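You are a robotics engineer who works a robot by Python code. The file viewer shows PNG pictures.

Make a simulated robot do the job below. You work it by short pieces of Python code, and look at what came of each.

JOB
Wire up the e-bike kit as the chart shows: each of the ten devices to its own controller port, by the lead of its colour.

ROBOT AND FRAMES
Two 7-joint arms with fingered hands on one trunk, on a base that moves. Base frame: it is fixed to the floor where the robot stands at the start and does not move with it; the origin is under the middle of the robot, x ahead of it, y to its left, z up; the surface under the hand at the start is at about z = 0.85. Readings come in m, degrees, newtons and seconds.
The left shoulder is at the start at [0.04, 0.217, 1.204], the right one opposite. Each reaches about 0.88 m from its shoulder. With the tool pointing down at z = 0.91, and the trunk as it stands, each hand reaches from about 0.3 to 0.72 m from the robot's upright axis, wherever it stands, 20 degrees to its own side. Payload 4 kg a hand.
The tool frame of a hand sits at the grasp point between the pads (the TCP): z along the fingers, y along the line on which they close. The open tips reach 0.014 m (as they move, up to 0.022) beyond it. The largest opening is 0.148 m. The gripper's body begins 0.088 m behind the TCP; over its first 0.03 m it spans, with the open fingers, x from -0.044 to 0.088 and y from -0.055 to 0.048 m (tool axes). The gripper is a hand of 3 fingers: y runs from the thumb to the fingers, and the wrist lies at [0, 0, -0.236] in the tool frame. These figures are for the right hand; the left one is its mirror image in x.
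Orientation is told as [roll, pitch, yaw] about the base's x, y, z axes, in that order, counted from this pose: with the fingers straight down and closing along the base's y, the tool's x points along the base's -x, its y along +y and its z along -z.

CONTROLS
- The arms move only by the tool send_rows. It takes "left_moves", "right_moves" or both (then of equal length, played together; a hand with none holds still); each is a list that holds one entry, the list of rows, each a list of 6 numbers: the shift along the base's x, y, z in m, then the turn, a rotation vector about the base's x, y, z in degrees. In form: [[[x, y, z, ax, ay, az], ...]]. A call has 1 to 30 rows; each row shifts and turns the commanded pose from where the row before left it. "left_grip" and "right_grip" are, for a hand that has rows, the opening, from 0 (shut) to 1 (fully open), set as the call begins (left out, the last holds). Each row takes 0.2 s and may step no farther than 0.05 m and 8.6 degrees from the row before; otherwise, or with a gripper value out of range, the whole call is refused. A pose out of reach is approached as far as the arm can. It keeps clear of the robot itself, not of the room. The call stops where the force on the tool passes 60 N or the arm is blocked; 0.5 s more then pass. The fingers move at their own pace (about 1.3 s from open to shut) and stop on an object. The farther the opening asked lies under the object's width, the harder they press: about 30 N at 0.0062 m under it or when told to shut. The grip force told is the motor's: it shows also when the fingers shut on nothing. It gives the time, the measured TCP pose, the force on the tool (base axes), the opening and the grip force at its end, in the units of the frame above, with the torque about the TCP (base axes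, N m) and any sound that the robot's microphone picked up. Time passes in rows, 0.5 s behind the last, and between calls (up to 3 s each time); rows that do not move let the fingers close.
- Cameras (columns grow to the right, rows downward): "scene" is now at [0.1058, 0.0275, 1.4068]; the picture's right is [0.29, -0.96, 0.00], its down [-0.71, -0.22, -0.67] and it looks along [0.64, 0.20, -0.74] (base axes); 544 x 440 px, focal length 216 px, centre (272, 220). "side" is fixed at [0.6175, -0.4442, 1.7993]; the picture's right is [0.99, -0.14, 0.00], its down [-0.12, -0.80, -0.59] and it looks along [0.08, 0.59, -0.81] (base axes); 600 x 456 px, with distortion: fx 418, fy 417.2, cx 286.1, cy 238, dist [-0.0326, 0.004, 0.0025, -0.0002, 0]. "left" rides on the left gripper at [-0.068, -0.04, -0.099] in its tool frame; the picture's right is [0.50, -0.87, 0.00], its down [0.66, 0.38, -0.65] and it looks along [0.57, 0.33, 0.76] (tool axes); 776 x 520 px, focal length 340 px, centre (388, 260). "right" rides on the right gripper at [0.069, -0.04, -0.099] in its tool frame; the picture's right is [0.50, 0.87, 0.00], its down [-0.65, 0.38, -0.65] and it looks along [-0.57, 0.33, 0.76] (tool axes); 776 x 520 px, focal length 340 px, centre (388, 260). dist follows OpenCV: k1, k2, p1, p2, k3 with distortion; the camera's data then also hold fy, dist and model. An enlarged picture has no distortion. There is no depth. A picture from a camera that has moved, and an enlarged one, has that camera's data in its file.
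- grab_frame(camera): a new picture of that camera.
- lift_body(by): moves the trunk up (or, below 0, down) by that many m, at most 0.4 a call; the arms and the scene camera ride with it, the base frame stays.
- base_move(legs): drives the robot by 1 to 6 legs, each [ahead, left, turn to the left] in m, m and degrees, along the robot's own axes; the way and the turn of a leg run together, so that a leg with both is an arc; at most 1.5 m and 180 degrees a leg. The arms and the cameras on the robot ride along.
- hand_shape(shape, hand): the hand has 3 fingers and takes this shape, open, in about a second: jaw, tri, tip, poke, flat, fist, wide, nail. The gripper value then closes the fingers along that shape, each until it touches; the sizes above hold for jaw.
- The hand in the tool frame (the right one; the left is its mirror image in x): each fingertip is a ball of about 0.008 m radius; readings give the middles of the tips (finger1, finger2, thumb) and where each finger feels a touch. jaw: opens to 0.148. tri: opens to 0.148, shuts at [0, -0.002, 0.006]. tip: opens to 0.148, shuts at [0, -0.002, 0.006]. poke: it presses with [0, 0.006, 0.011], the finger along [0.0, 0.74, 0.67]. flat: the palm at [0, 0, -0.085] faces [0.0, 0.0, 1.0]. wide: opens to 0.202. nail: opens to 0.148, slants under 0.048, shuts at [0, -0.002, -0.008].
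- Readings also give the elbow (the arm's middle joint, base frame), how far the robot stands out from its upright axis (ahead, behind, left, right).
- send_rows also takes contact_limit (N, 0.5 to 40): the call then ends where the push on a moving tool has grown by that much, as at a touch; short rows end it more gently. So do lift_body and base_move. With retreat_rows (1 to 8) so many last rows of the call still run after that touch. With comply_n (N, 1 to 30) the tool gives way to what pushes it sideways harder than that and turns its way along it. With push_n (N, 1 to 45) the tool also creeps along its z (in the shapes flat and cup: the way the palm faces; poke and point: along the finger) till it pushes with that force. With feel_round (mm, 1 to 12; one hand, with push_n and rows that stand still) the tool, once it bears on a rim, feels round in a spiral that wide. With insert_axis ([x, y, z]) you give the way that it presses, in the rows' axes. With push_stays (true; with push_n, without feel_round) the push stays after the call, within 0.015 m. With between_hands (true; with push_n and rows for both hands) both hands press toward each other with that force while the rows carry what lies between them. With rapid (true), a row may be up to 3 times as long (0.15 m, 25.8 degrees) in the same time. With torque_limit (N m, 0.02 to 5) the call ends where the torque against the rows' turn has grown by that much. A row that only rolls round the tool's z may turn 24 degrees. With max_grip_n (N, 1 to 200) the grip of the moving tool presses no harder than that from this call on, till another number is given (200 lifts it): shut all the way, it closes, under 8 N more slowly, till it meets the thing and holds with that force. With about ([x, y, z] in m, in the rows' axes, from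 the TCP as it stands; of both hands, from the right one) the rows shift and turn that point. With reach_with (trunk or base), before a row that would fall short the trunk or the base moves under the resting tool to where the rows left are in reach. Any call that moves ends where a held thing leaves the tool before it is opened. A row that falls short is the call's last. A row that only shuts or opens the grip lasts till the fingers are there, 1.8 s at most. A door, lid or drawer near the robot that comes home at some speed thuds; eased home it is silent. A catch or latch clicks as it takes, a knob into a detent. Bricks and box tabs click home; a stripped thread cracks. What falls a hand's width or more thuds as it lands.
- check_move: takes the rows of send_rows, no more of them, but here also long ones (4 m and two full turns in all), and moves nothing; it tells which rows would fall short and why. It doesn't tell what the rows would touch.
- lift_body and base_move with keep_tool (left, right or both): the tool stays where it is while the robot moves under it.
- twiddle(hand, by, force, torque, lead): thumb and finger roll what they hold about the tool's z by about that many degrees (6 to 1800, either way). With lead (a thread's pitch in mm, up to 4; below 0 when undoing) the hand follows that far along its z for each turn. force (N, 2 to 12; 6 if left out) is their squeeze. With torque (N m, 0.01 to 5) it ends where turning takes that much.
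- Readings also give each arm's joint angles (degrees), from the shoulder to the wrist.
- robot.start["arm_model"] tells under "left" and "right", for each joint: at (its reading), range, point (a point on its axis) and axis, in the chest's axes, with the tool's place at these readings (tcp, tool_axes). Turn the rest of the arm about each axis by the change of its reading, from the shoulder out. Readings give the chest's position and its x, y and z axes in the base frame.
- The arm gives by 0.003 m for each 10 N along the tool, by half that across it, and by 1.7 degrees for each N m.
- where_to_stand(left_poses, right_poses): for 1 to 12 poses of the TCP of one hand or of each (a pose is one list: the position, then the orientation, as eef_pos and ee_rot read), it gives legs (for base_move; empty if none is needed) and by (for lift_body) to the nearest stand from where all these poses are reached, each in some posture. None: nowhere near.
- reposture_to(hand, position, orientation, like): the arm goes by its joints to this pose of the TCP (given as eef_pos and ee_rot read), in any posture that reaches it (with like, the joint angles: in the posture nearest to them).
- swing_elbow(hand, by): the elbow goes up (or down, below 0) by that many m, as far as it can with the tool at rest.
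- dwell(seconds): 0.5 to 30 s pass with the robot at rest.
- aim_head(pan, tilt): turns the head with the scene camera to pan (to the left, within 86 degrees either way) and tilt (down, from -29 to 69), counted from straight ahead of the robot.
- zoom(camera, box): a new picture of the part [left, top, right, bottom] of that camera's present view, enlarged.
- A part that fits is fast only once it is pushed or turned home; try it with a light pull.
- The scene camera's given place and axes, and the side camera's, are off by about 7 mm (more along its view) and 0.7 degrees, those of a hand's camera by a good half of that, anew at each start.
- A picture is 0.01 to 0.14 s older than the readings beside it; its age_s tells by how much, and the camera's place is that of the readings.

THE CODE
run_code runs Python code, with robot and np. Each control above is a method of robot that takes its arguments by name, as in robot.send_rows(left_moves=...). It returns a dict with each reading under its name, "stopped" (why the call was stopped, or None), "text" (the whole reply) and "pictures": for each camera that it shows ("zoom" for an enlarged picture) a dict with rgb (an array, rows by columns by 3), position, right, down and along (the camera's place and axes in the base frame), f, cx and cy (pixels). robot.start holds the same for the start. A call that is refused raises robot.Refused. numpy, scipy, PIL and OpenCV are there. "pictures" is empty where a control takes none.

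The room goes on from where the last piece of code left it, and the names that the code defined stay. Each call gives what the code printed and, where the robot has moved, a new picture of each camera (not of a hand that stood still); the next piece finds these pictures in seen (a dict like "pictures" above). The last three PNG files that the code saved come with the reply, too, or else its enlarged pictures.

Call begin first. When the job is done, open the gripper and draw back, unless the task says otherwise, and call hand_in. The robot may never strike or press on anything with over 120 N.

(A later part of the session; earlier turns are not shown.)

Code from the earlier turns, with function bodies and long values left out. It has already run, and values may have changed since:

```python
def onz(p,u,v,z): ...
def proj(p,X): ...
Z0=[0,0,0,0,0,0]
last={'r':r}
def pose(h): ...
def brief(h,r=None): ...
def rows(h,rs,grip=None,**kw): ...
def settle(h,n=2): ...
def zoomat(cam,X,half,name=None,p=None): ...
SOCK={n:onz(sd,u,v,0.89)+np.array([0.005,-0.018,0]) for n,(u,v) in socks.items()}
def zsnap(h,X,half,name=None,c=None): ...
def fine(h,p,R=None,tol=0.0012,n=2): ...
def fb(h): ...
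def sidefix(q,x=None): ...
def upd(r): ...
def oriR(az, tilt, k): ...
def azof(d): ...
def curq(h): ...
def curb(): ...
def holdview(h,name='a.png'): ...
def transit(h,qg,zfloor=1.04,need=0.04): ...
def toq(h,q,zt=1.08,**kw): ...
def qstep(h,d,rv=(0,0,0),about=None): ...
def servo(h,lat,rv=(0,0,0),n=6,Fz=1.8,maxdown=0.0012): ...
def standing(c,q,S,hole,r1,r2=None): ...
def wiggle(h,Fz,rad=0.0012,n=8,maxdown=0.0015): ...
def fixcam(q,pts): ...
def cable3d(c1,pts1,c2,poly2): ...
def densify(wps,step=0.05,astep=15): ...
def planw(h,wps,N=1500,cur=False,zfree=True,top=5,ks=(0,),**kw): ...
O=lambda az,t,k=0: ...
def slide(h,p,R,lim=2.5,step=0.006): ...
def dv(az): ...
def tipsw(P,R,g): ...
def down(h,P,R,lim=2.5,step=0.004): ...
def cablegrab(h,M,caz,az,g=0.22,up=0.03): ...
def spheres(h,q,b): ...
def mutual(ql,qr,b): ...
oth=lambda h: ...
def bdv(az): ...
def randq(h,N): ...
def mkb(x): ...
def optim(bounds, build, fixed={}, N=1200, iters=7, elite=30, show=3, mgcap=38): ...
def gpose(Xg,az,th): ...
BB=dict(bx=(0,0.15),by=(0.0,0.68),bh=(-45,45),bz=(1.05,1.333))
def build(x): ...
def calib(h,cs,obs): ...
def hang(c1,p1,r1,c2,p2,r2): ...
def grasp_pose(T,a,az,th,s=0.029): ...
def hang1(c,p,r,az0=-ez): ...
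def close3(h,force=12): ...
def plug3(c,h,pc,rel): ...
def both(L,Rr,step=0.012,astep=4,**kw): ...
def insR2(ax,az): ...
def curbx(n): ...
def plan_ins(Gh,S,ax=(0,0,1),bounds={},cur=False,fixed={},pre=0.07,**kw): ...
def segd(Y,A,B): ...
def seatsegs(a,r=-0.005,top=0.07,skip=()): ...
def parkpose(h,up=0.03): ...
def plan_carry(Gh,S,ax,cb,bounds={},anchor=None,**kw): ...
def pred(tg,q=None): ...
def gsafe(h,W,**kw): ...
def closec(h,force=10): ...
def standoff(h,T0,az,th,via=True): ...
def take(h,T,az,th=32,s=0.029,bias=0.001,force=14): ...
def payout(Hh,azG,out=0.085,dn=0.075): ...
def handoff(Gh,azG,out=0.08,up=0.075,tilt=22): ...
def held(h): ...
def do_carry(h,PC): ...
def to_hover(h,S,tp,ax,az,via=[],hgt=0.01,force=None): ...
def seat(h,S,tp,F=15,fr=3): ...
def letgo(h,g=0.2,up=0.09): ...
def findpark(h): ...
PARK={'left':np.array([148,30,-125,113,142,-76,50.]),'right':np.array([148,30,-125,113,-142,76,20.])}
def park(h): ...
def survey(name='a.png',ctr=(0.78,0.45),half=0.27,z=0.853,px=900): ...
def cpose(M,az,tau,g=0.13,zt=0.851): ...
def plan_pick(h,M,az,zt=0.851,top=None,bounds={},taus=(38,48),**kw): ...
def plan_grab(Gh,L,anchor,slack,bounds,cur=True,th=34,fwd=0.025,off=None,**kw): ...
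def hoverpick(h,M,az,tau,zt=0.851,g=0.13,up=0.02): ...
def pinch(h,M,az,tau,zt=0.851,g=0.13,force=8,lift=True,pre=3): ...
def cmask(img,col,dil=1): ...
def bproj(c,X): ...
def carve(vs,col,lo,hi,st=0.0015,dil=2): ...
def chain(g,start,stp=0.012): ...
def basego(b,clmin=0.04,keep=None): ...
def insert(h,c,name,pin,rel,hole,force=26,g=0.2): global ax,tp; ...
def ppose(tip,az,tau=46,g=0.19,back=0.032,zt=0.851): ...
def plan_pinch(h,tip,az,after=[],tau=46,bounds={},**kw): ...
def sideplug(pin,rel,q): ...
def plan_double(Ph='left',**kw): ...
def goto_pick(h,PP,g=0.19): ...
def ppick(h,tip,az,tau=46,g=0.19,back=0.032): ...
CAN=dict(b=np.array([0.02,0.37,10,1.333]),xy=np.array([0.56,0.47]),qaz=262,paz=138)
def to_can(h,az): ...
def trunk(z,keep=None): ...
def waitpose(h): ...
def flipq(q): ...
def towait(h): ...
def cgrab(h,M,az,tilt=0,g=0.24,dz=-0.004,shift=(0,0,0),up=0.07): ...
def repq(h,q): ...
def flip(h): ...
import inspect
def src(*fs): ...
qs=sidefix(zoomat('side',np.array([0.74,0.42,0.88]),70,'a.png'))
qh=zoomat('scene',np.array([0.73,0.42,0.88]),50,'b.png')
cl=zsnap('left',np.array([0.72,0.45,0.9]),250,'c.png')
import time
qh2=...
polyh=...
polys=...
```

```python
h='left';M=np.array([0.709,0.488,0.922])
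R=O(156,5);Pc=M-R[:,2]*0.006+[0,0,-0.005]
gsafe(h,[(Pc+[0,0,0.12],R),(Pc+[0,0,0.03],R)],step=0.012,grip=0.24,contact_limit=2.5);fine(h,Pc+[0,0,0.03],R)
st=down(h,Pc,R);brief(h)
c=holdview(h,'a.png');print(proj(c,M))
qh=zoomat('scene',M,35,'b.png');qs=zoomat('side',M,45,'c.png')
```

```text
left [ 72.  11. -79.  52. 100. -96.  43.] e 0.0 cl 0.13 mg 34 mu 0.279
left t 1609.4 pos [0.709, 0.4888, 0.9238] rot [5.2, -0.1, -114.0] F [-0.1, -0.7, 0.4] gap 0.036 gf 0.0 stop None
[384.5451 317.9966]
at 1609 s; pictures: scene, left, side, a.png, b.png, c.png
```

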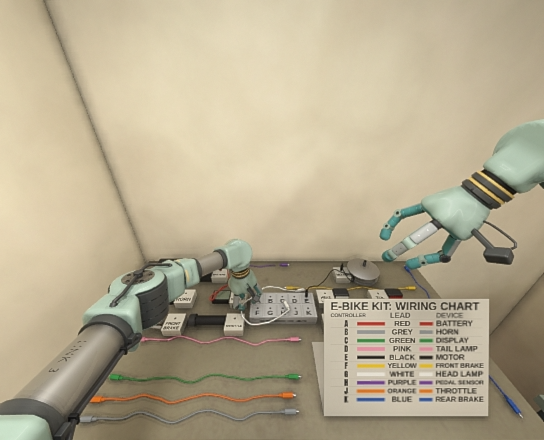

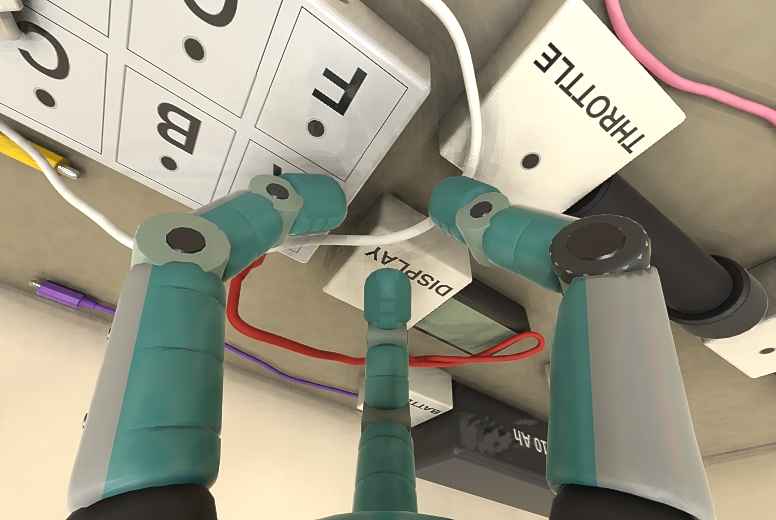

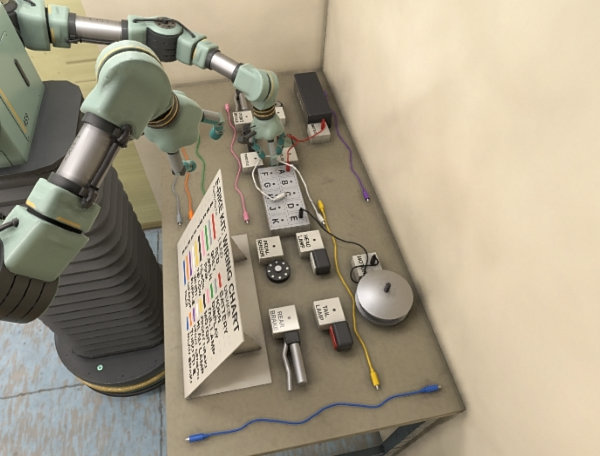

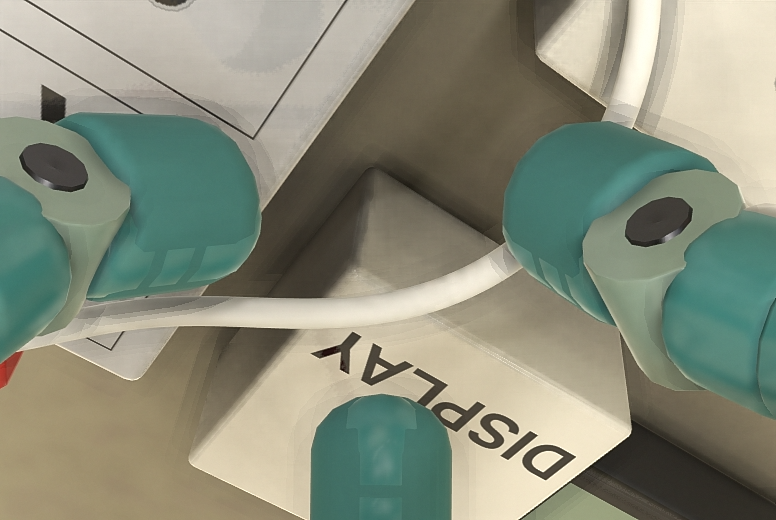

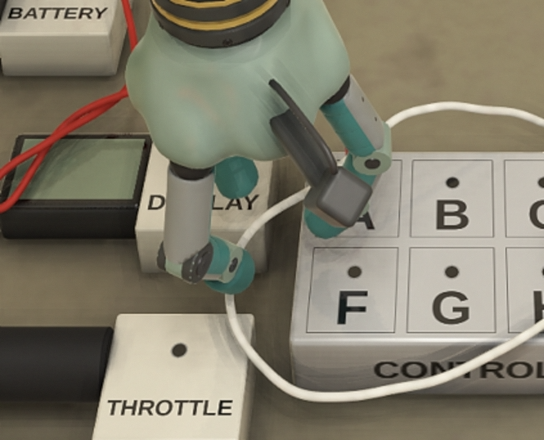

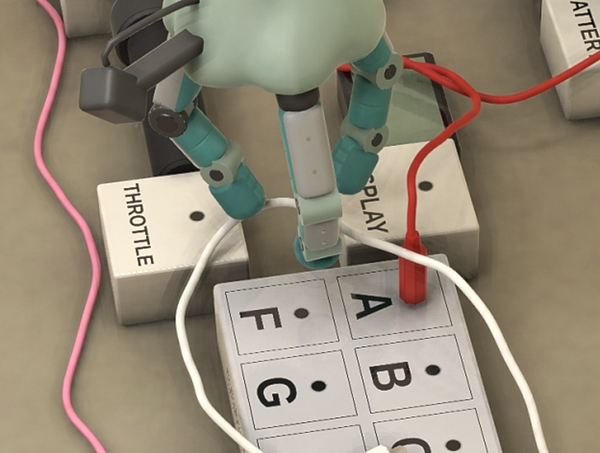

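```python
P,R=pose(h);M=np.array([0.706,0.491,0.921]);R2=O(110,3);Pc=M-R2[:,2]*0.006+[0,0,-0.005]
gsafe(h,[(P+[0,0,0.035],R),(Pc+[0,0,0.035],R2)],step=0.008,grip=0.24,contact_limit=2.5);fine(h,Pc+[0,0,0.035],R2)
st=down(h,Pc,R2);brief(h)
c=holdview(h,'a.png');print(proj(c,M))
qh=zoomat('scene',M,35,'b.png');qs=zoomat('side',M,45,'c.png')
```

```text
left [  71.    9.  -73.   47.  101. -101.   -6.] e 0.0 cl 0.121 mg 32 mu 0.31
left t 1618.0 pos [0.7051, 0.4909, 0.9221] rot [2.7, -0.5, -160.1] F [0.9, -0.7, 0.5] gap 0.036 gf 0.0 stop None
[390.1162 330.569 ]
at 1618 s; pictures: scene, left, side, a.png, b.png, c.png
```

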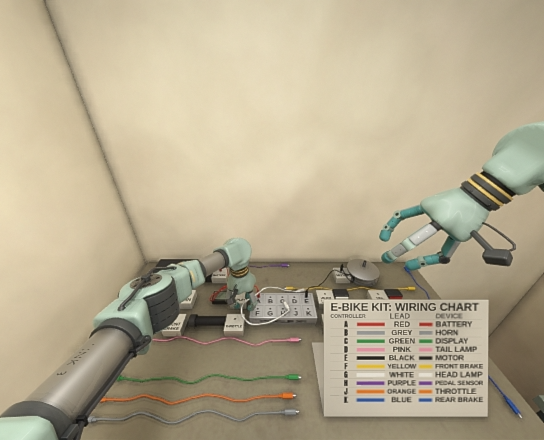

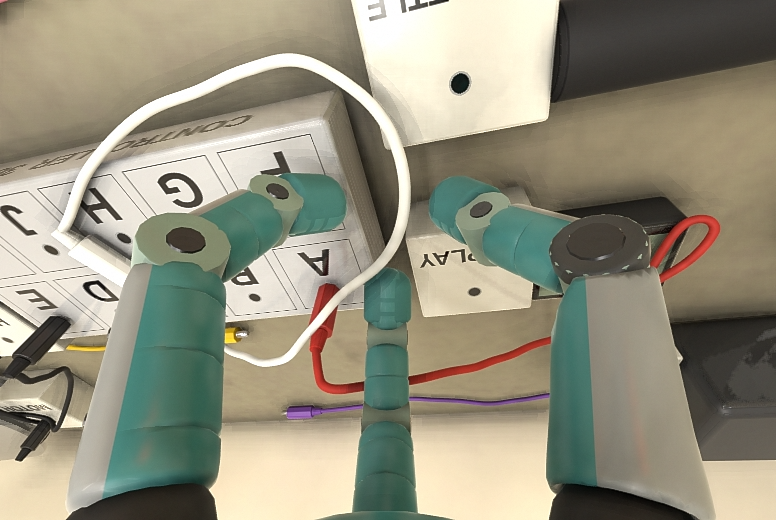

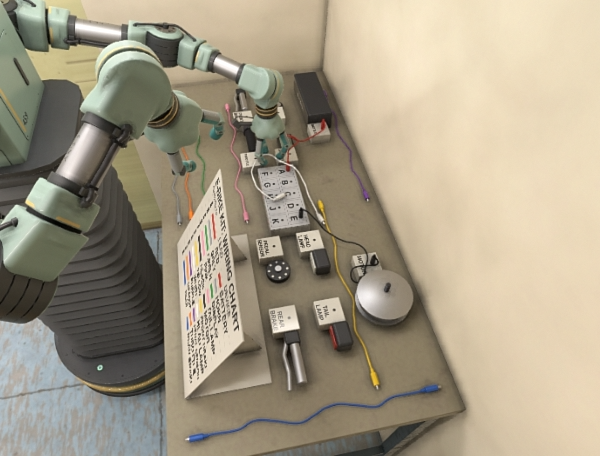

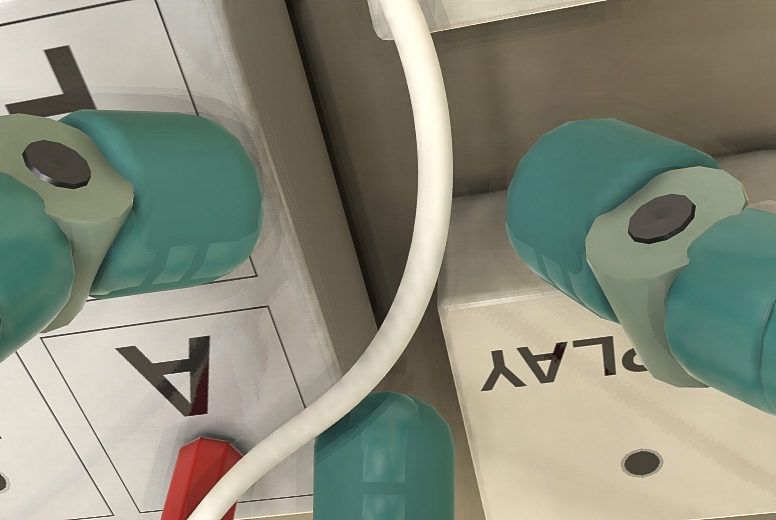

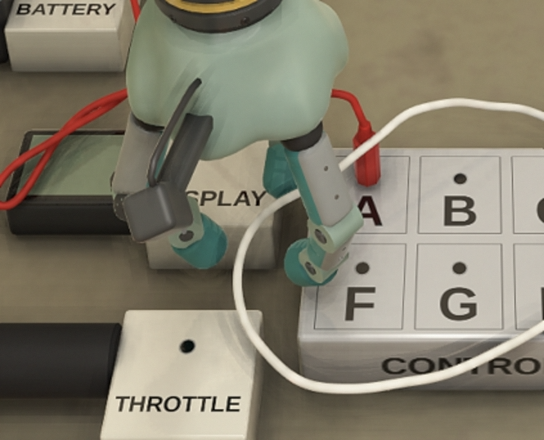

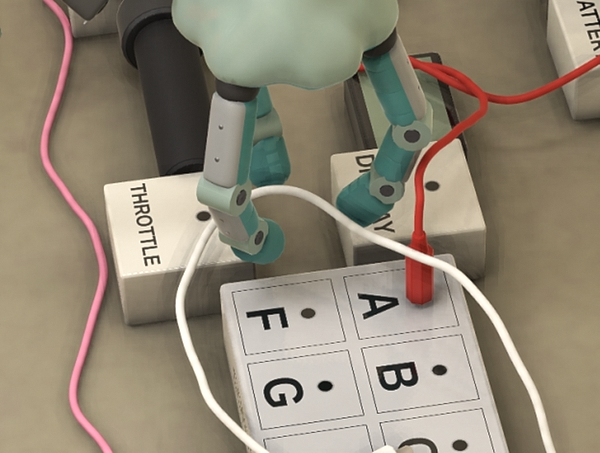

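```python
P,R=pose(h);down(h,P+[0,0,-0.002],R);closec(h,12);c=holdview(h,'a.png')
if last['r'][h+'_finger_gap']>0.002:
    P,R=pose(h);gsafe(h,[(P+[-0.01,-0.02,0.06],R)],step=0.006,contact_limit=2);fb(h)
qh=zoomat('scene',M+[0,-0.06,0],55,'b.png')
```

```text
gap 0.0001 gf 12.3 F [0.3, -0.2, 0.9] tips [[-0.0064, 0.0035, 0.0058], [0.0053, 0.0032, 0.0064], [0.0, -0.0065, 0.0057]] touch None
at 1625 s; pictures: scene, left, side, a.png, b.png
```

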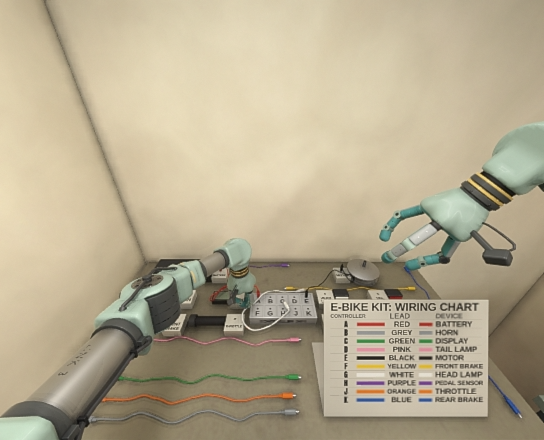

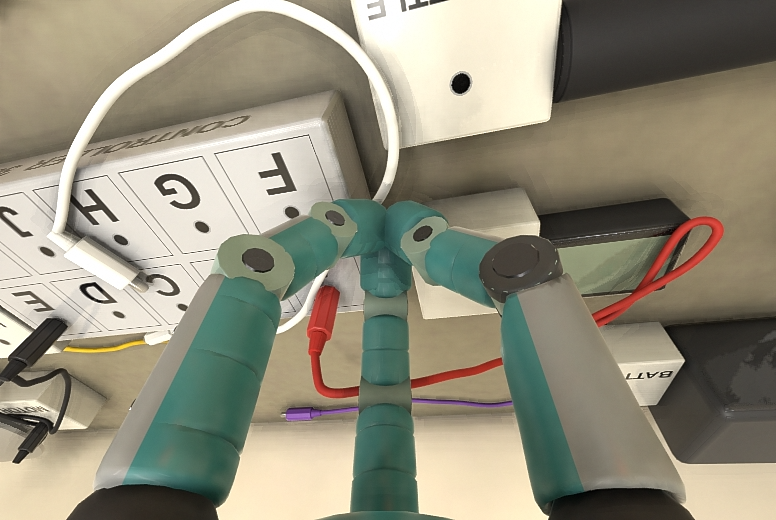

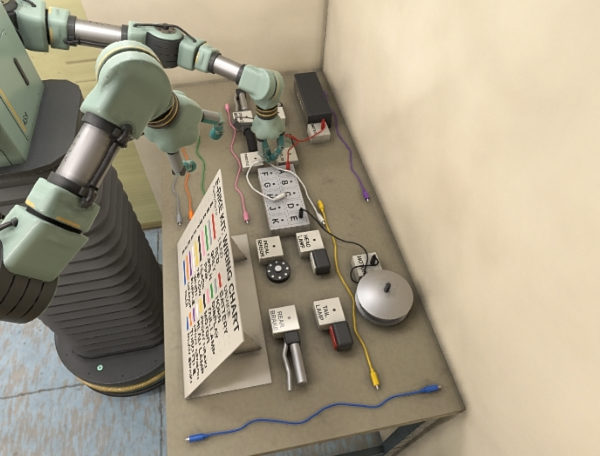

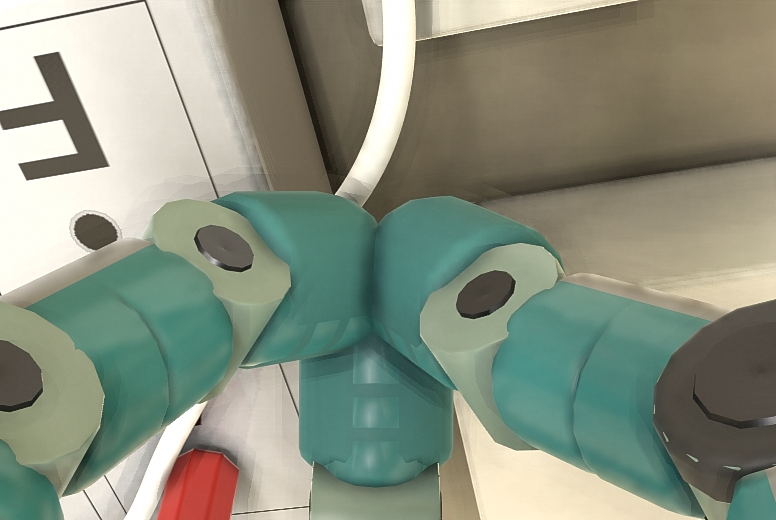

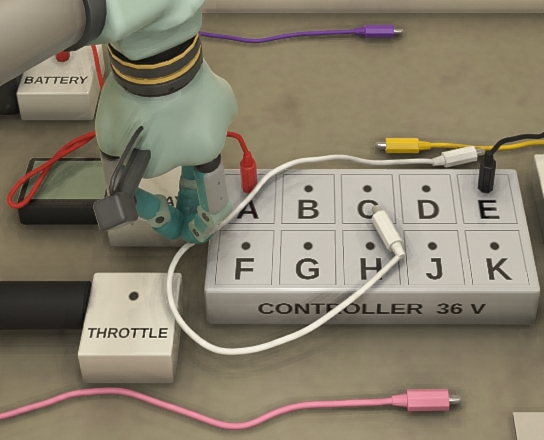

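```python
P,R=pose(h);gsafe(h,[(P+[0,0,0.10],R)],step=0.01,contact_limit=2.5)
r=upd(robot.hand_shape(shape='nail',hand=h));fb(h)
R=O(116,0);gsafe(h,[(np.array([0.715,0.345,0.96]),R)],step=0.012,grip=0.26,contact_limit=2.5);settle(h,3);fb(h)
c=zsnap(h,np.array([0.715,0.345,0.897]),130,'a.png')
qh=zoomat('scene',np.array([0.715,0.345,0.897]),35,'b.png')
```

```text
left [  77.   11.  -77.   51.  110. -107.    0.] e 0.0 cl 0.129 mg 31 mu 0.307
  gap 0.1408 gf 0.1 F [0.5, 0.1, -0.6] tips [[-0.0661, 0.0384, 0.0075], [0.0645, 0.0374, 0.0092], [0.0, -0.0777, 0.008]] touch None
left [ 76. -20. -73.  10.  94. -94.  -9.] e 0.0162 cl 0.077 mg -2 mu 0.189
Traceback (most recent call last):
  File "code210", line 3, in <module>
    R=O(116,0);gsafe(h,[(np.array([0.715,0.345,0.96]),R)],step=0.012,grip=0.26,contact_limit=2.5);settle(h,3);fb(h)
               ~~~~~^^^^^^^^^^^^^^^^^^^^^^^^^^^^^^^^^^^^^^^^^^^^^^^^^^^^^^^^^^^^^^^^^^^^^^^^^^^^^
  File "code144", line 12, in gsafe
    return safe(h,W,**kw)
  File "code33", line 23, in safe
    if not t.startswith('every'): raise Exception(t)
                                  ^^^^^^^^^^^^^^^^^^
Exception: left hand would fall short: row 3, 4 (row 3: the arm is stretched; short by 0.008 m and 0.0 degrees; no clear posture reaches the last pose from here; it does with the base 0.1 m ahead and 0.0 to the left; it does with the tool turned by [-10.0, -28.0, 0.0] degrees about the base axes; with reach_with the robot looks for a place from which the rows are in reach)
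left fingertips at the last pose, as now bent (base frame): [[0.672, 0.279, 0.952], [0.793, 0.339, 0.952], [0.68, 0.416, 0.952]]
at 1630 s; pictures: scene, left, side
```

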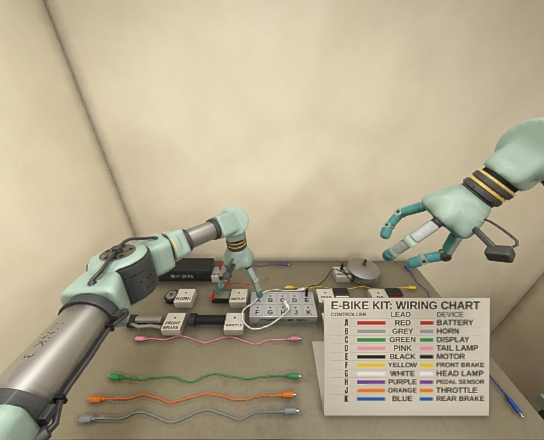

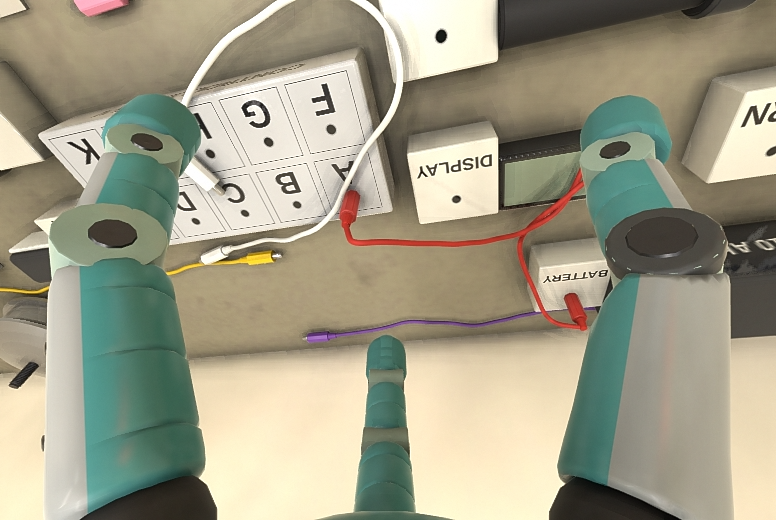

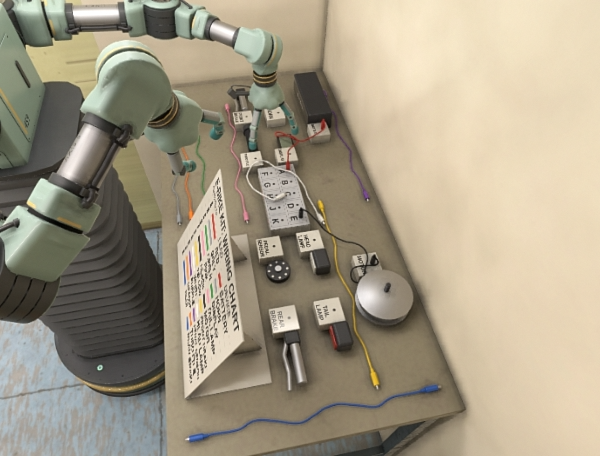

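```python
def plan_poses(h,W,bounds={},fixq=True,**kw):
    def build(x):
        b=mkb(x);return [dict(b=b,allow=0.02*(p[2]<0.93),**{h:(np.array(p,float),R_)}) for p,R_ in W],np.zeros(len(b))
    return optim(dict(dict(BB,bh=(-85,85)),**bounds),build,**dict(dict(N=500,iters=5,fixed={h:curq(h)} if fixq else {}),**kw))
print(BB)
R=O(116,0);P0,Ra=pose(h)
PP=plan_poses(h,[(P0,Ra),(np.array([0.715,0.345,1.0]),R),(np.array([0.715,0.345,0.895]),R),(np.array([0.70,0.4,1.2]),R)],dict(bh=(-40,5),by=(0.25,0.45)))
print(PP['x'])
```

```text
{'bx': (0, 0.15), 'by': (0.0, 0.68), 'bh': (-45, 45), 'bz': (1.05, 1.333)}
score 35.8 mg 28 cl 0.078 mu 1.000 err 0.0000 b [ -0.007   0.25  -27.065   1.333] {'bx': 0.09, 'by': 0.25, 'bh': -27.06, 'bz': 1.33}
   left [ 77.  61. -84.  62. 119. -97. -13.] [  98.   52.  -84.   63.  136. -130.   22.]
{'bx': 0.08629043471276482, 'by': 0.25, 'bh': -27.064782636754913, 'bz': 1.333}
at 1630 s; pictures: none, as the robot has not moved
```

```python
rows(h,[Z0]*3,grip=0.26)
basego(PP['steps'][0]['b'],keep=h)
gsafe(h,[(np.array([0.715,0.345,1.0]),R),(np.array([0.715,0.345,0.94]),R)],step=0.012,grip=0.26,contact_limit=2.5);settle(h,3);fb(h)
c=zsnap(h,np.array([0.715,0.345,0.897]),130,'a.png')
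qh=zoomat('scene',np.array([0.715,0.345,0.897]),35,'b.png')
```

```text
base path rt 0.1 35
base [ -0.0055   0.2518 -26.4      1.334 ] None
left [ 67.  38. -71.  48. 103. -98.   1.] e 0.0 cl 0.078 mg 36 mu 0.505
  gap 0.0387 gf 0.0 F [0.0, 0.0, 0.4] tips [[-0.0242, 0.0135, -0.0087], [0.0246, 0.0138, -0.0083], [-0.0002, -0.0265, -0.0079]] touch None
at 1651 s; pictures: scene, right, left, side, a.png, b.png
```

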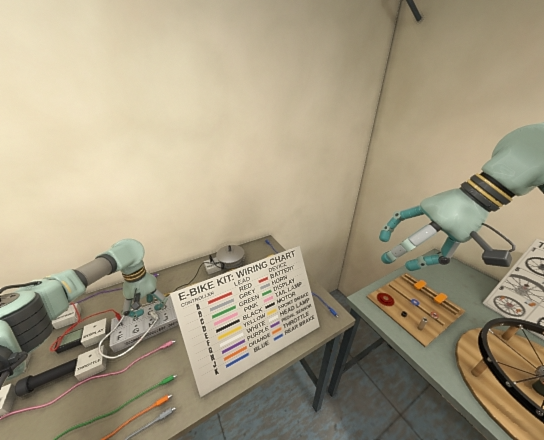

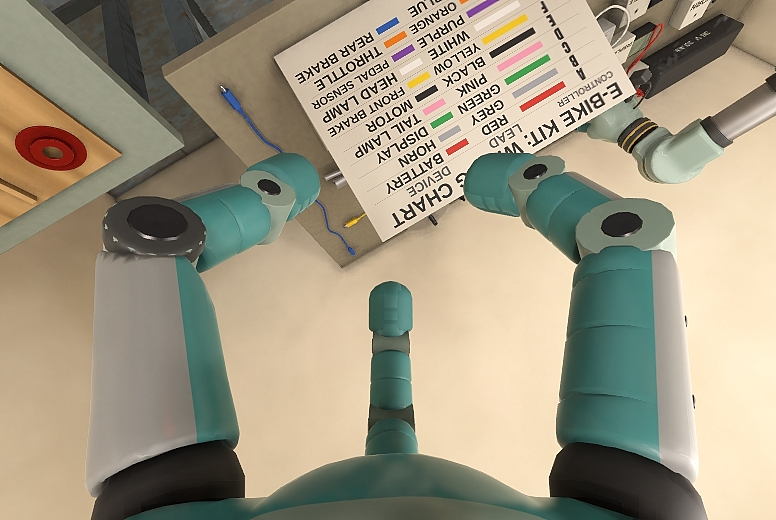

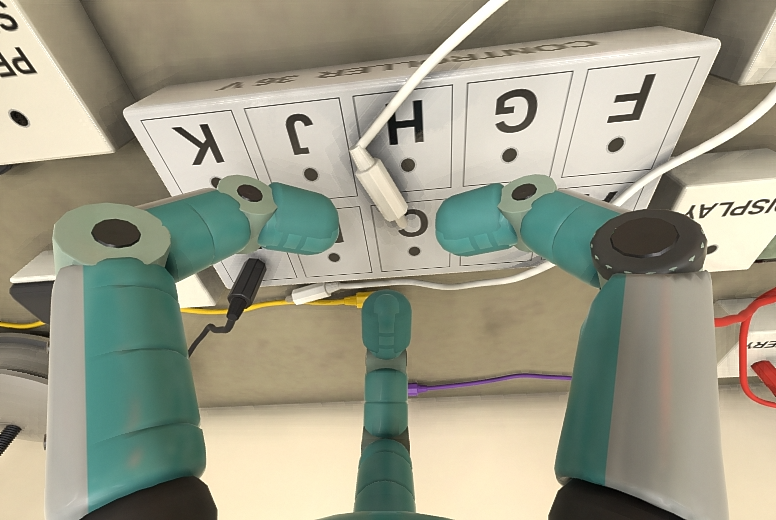

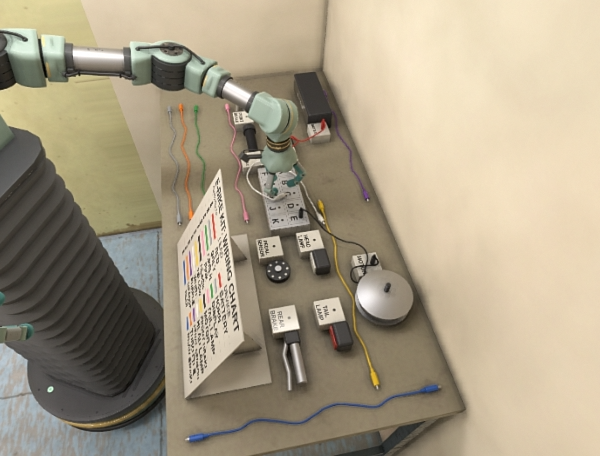

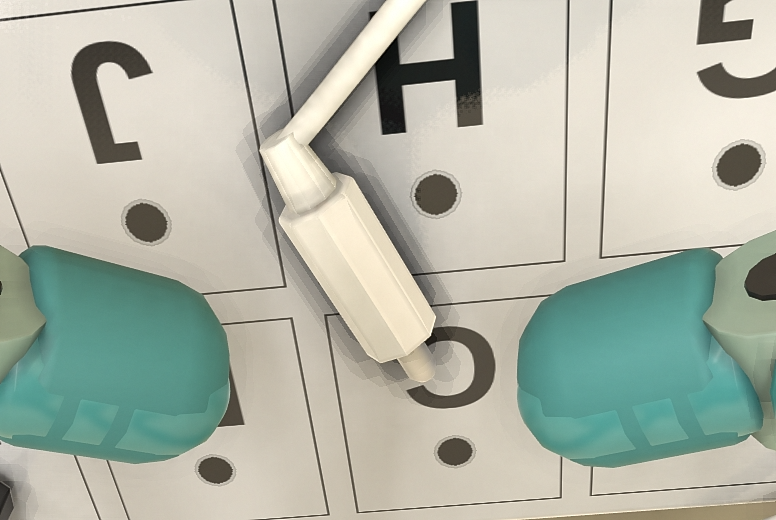

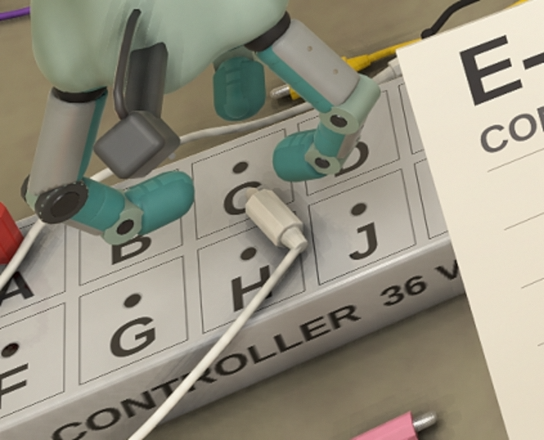

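```python
A=onz(c,418,366,0.8972);B=onz(c,276,145,0.8972);print(A,B,np.linalg.norm(A-B),azof(A-B))
b1=onz(c,405,345,0.8972);b2=onz(c,314,198,0.8972);print('body',np.linalg.norm(b1-b2),(b1+b2)/2,np.linalg.norm((b1+b2)/2-A),'width',np.linalg.norm(onz(c,322,296,0.8972)-onz(c,393,250,0.8972)))
Mb=(b1+b2)/2;az=azof(A-B)+90;R=O(az,0)
# middle between thumb and finger line over the plug's middle
r_=0.0275;Pc=np.r_[Mb[:2],0.891+0.004]-dv(az)*(0.25*0.0187)
gsafe(h,[(Pc+[0,0,0.02],R)],step=0.008,contact_limit=2.5);fine(h,Pc+[0,0,0.02],R,tol=0.0007)
st=down(h,Pc,R,lim=2.5,step=0.003);brief(h);fb(h)
r=rows(h,[Z0]*4,push_n=3);brief(h);fb(h)
c=holdview(h,'a.png');qh=zoomat('scene',Mb,25,'b.png')
```

```text
[0.7349 0.3487 0.8972] [0.6951 0.3299 0.8972] 0.044078406170564605 25.256795686075517
body 0.029653424911636278 [0.7171 0.3406 0.8972] 0.019613839092938404 width 0.013987027033549171
left [ 68.  34. -79.  41. 106. -90.  -6.] e 0.0 cl 0.08 mg 29 mu 0.498
left t 1656.6 pos [0.721, 0.3367, 0.8966] rot [0.3, 0.2, -154.5] F [0.0, 0.2, -0.7] gap 0.0387 gf 0.1 stop None
  gap 0.0387 gf 0.1 F [0.0, 0.2, -0.7] tips [[-0.0242, 0.0135, -0.0087], [0.0246, 0.0138, -0.0083], [-0.0002, -0.0265, -0.0079]] touch None
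left t 1657.9 pos [0.7187, 0.336, 0.8901] rot [0.3, 0.1, -154.6] F [-0.7, 0.6, -0.5] gap 0.0387 gf 0.1 stop None
  gap 0.0387 gf 0.1 F [-0.7, 0.6, -0.5] tips [[-0.0242, 0.0135, -0.0087], [0.0246, 0.0138, -0.0083], [-0.0002, -0.0265, -0.0079]] touch None
at 1658 s; pictures: scene, left, side, a.png, b.png
```

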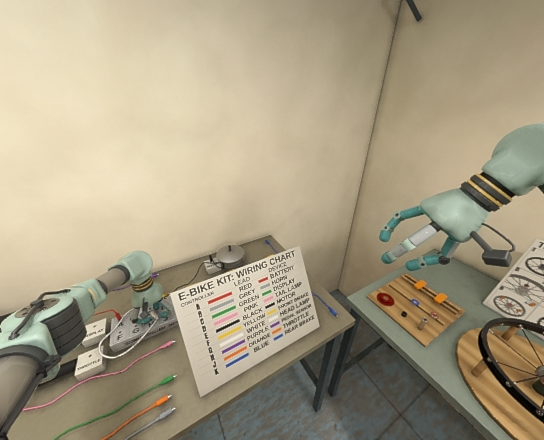

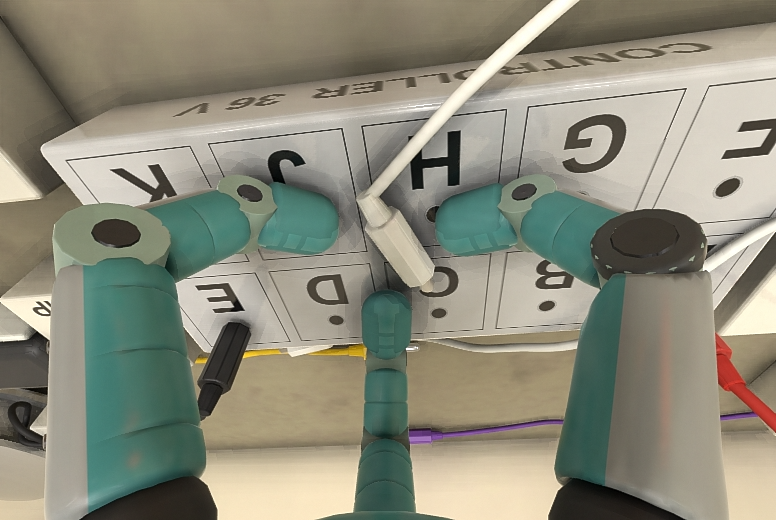

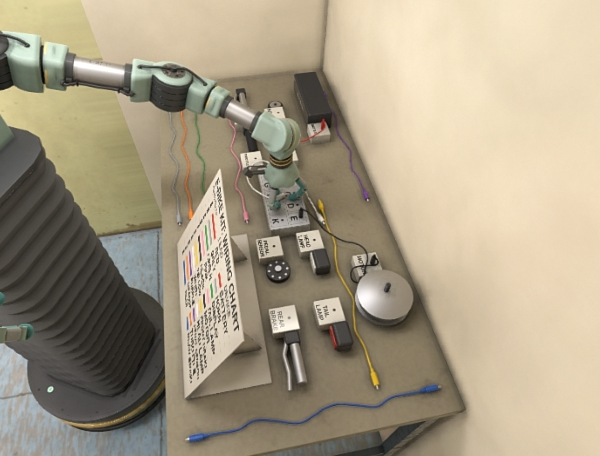

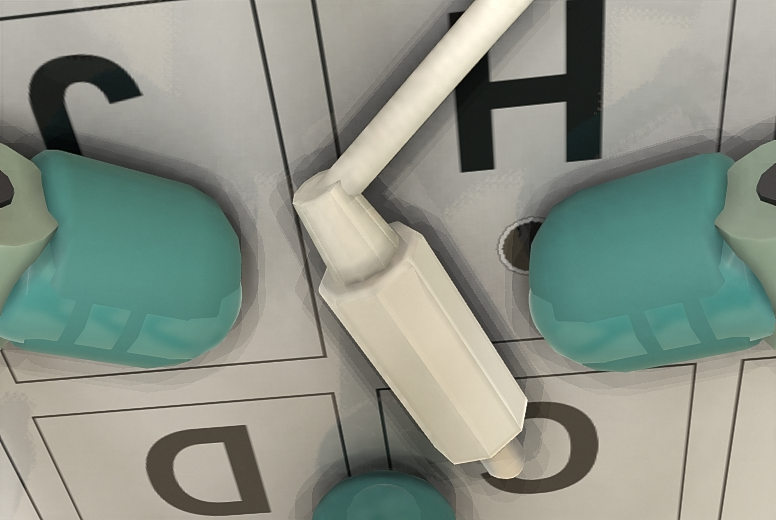

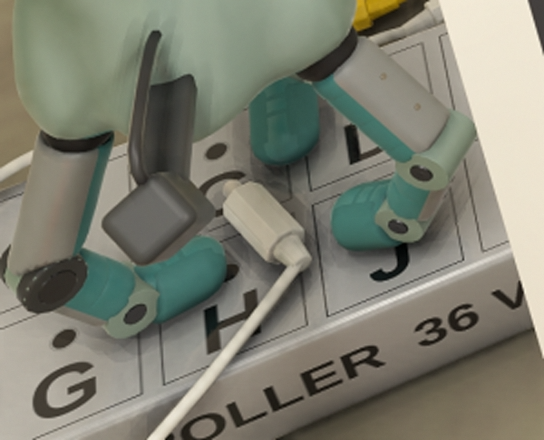

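```python
r=rows(h,[Z0]*5,push_n=3);brief(h);fb(h)
r=rows(h,[Z0]*7,grip=0,push_n=3,max_grip_n=5);brief(h);fb(h)
c0=holdview(h,'a.png')
rows(h,[[0,0,0.008,0,0,0]]*3+[Z0]*2);brief(h);fb(h)
c=holdview(h,'b.png');qh=zoomat('scene',Mb,25,'c.png')
```

```text
left t 1659.0 pos [0.7192, 0.3358, 0.8896] rot [0.3, 0.2, -154.6] F [-0.7, 0.2, 3.7] gap 0.0387 gf 0.0 stop None
  gap 0.0387 gf 0.0 F [-0.7, 0.2, 3.7] tips [[-0.0242, 0.0135, -0.0087], [0.0232, 0.0131, -0.0073], [-0.0002, -0.0265, -0.0079]] touch [[-0.0203, 0.0109, -0.0004], [0.0197, 0.0094, 0.0001], [0.0004, -0.0265, 0.0002]]
left t 1661.0 pos [0.7202, 0.3364, 0.89] rot [0.2, 0.2, -154.5] F [0.4, 0.5, 1.8] gap 0.0178 gf 5.6 stop None
  gap 0.0178 gf 5.6 F [0.4, 0.5, 1.8] tips [[-0.0115, 0.0067, -0.0098], [0.0117, 0.0071, -0.0088], [0.0003, -0.0179, -0.0087]] touch [[-0.011, 0.0001, -0.0091], [0.01, 0.0015, -0.0073], [0.0, -0.0137, -0.006]]
left t 1662.0 pos [0.7206, 0.3357, 0.9101] rot [0.1, 0.1, -154.5] F [0.6, -0.1, 0.0] gap 0.0174 gf 4.8 stop None
  gap 0.0174 gf 4.8 F [0.6, -0.1, 0.0] tips [[-0.0115, 0.0067, -0.0098], [0.0117, 0.0071, -0.0088], [0.0003, -0.0179, -0.0087]] touch [[-0.011, -0.0002, -0.0082], [0.0094, 0.0005, -0.0073], [0.0002, -0.0113, -0.0087]]
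at 1662 s; pictures: scene, left, side, a.png, b.png, c.png
```

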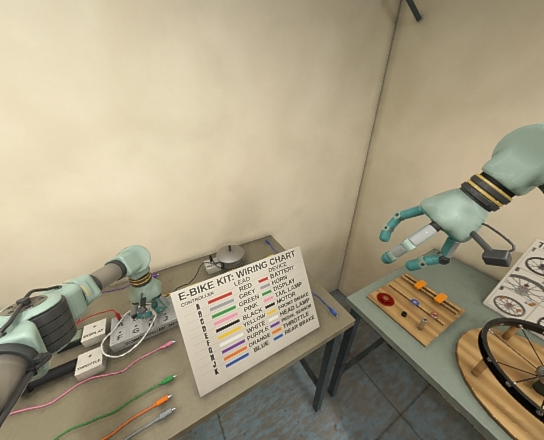

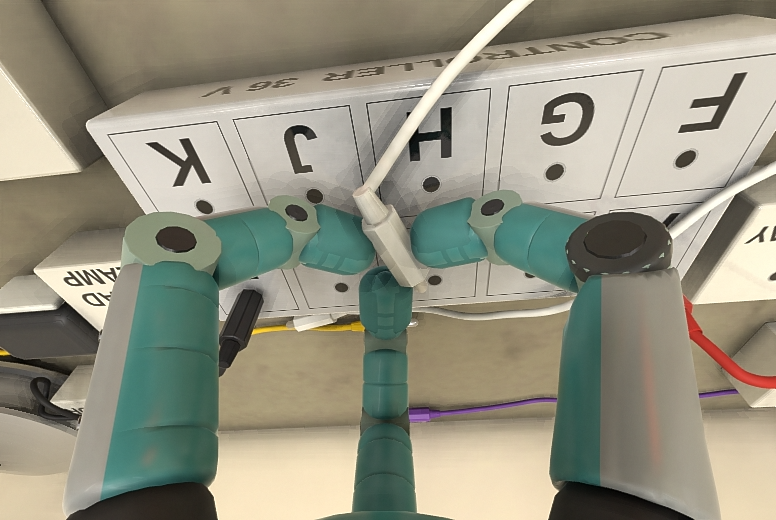

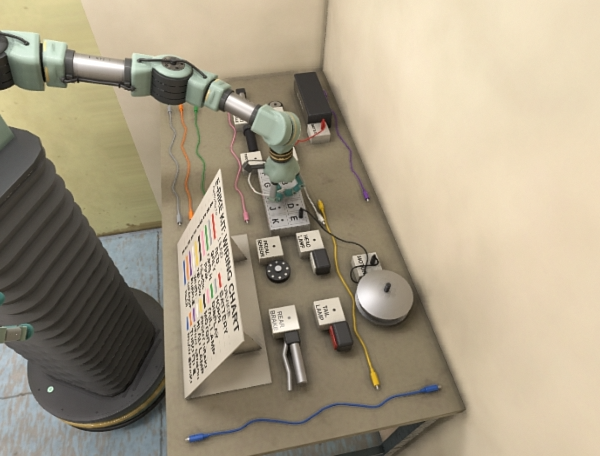

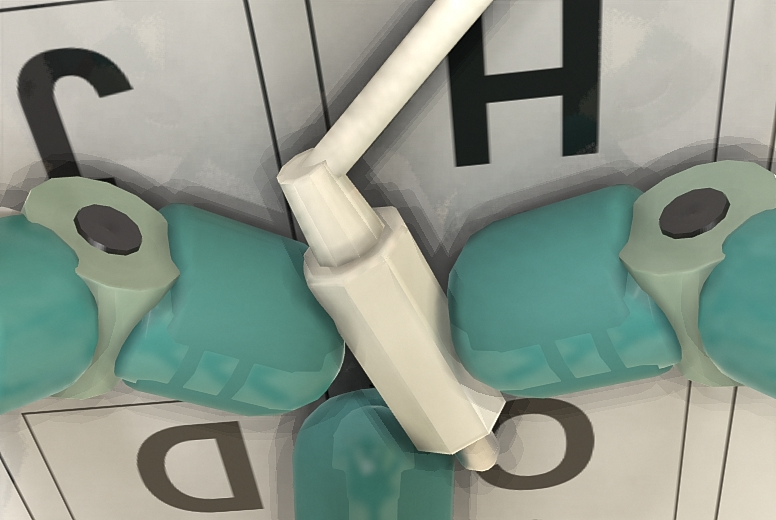

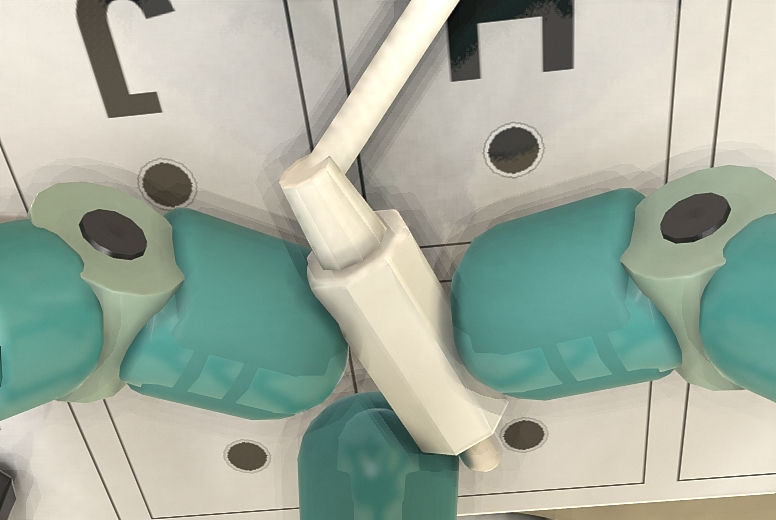

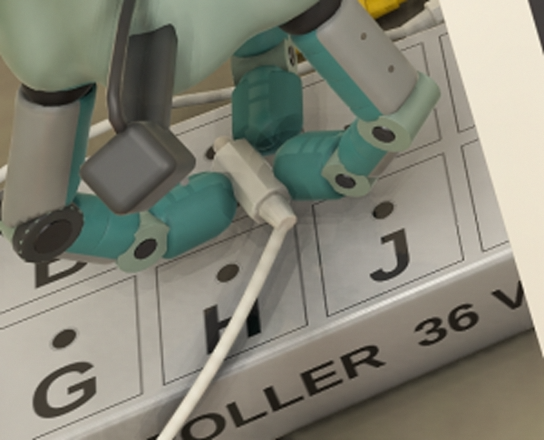

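```python
t0=time.time()
rows(h,[Z0]*3,grip=0,max_grip_n=9);fb(h)
for i in range(3):
    upd(robot.dwell(seconds=20));fb(h)
print(time.time()-t0)
c=holdview(h,'b.png')
```

```text
gap 0.0157 gf 9.4 F [0.4, -0.5, 0.2] tips [[-0.0098, 0.0066, -0.01], [0.0114, 0.0063, -0.0085], [0.0003, -0.0179, -0.0087]] touch [[-0.0091, -0.0005, -0.0078], [0.0091, 0.0009, -0.0075], [0.0009, -0.0118, -0.0079]]
  gap 0.0148 gf 8.7 F [-0.3, -0.5, 0.9] tips [[-0.0099, 0.0046, -0.0092], [0.0114, 0.0063, -0.0085], [0.0003, -0.0179, -0.0087]] touch [[-0.0103, 0.0001, -0.008], [0.0098, 0.0014, -0.0074], [0.0001, -0.0123, -0.0078]]
  gap 0.0148 gf 9.4 F [-0.8, -0.7, 0.1] tips [[-0.0099, 0.0046, -0.0092], [0.0114, 0.0063, -0.0085], [0.0003, -0.0179, -0.0087]] touch [[-0.0105, -0.0002, -0.0084], [0.0091, 0.0008, -0.0084], [-0.0002, -0.0117, -0.0084]]
  gap 0.0148 gf 8.6 F [-0.5, -0.6, -0.9] tips [[-0.0099, 0.0046, -0.0092], [0.0114, 0.0063, -0.0085], [0.0003, -0.0179, -0.0087]] touch [[-0.0107, -0.0002, -0.0081], [0.0092, 0.0011, -0.0081], [0.0002, -0.0108, -0.008]]
38.670027017593384
at 1723 s; pictures: scene, side, b.png
```

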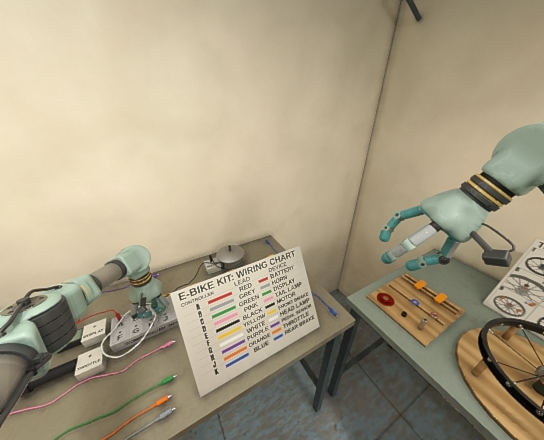

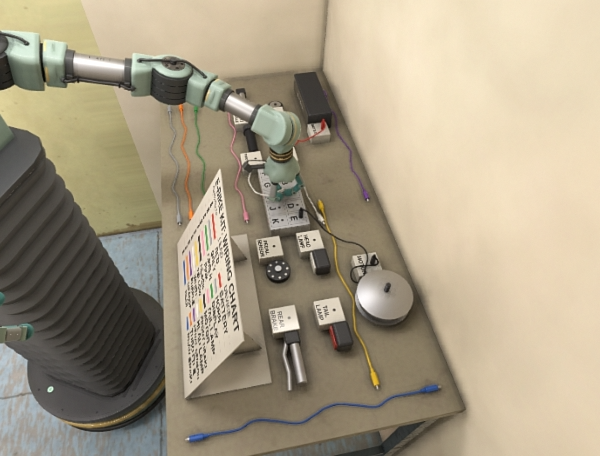

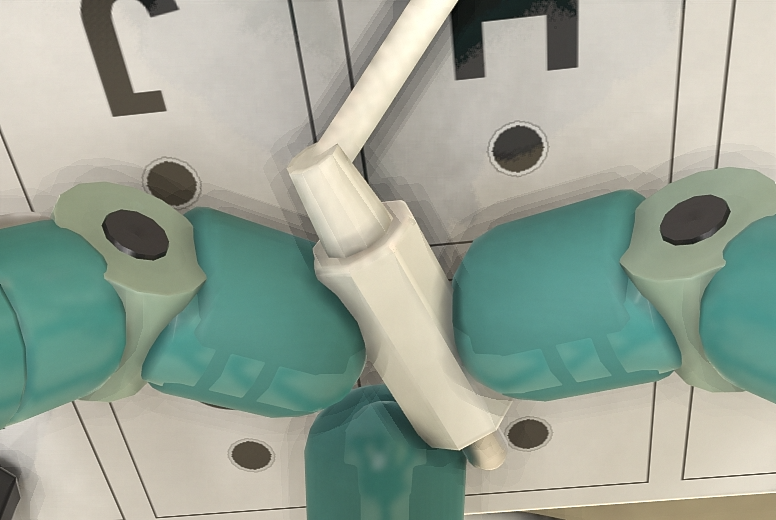

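```python
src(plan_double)
def guard(h):
    if not held(h): raise Exception('hold changed '+str(last['r'].get(h+'_touch')))
r=gsafe(h,[(np.array([0.715,0.345,1.05]),O(115,0)),(np.array([0.71,0.36,1.25]),O(115,15))],step=0.01,contact_limit=2);fb(h);guard(h)
qs=zoomat('side',np.array([0.74,0.38,1.0]),110,'a.png')
```

```text
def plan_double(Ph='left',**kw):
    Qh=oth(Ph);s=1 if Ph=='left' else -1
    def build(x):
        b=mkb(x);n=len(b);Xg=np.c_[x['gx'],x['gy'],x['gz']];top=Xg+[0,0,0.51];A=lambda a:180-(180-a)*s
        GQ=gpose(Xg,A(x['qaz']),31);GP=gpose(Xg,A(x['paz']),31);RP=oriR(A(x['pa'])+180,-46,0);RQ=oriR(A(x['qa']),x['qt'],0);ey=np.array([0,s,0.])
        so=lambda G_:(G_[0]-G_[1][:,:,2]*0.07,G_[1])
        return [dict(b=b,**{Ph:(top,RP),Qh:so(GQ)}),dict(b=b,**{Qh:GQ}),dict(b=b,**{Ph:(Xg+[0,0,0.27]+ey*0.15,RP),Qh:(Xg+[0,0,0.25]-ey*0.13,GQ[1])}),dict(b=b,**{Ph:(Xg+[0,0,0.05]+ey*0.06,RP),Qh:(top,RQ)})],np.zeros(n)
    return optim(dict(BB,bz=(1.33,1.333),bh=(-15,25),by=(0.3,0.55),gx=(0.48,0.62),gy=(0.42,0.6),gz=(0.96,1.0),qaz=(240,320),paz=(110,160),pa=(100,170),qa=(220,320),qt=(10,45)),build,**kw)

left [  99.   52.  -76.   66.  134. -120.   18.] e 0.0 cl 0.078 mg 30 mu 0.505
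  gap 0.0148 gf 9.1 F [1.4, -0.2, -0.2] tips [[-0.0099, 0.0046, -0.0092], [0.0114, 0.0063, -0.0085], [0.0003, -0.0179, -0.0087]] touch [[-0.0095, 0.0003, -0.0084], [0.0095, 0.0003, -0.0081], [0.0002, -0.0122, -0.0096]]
at 1737 s; pictures: scene, left, side, a.png
```

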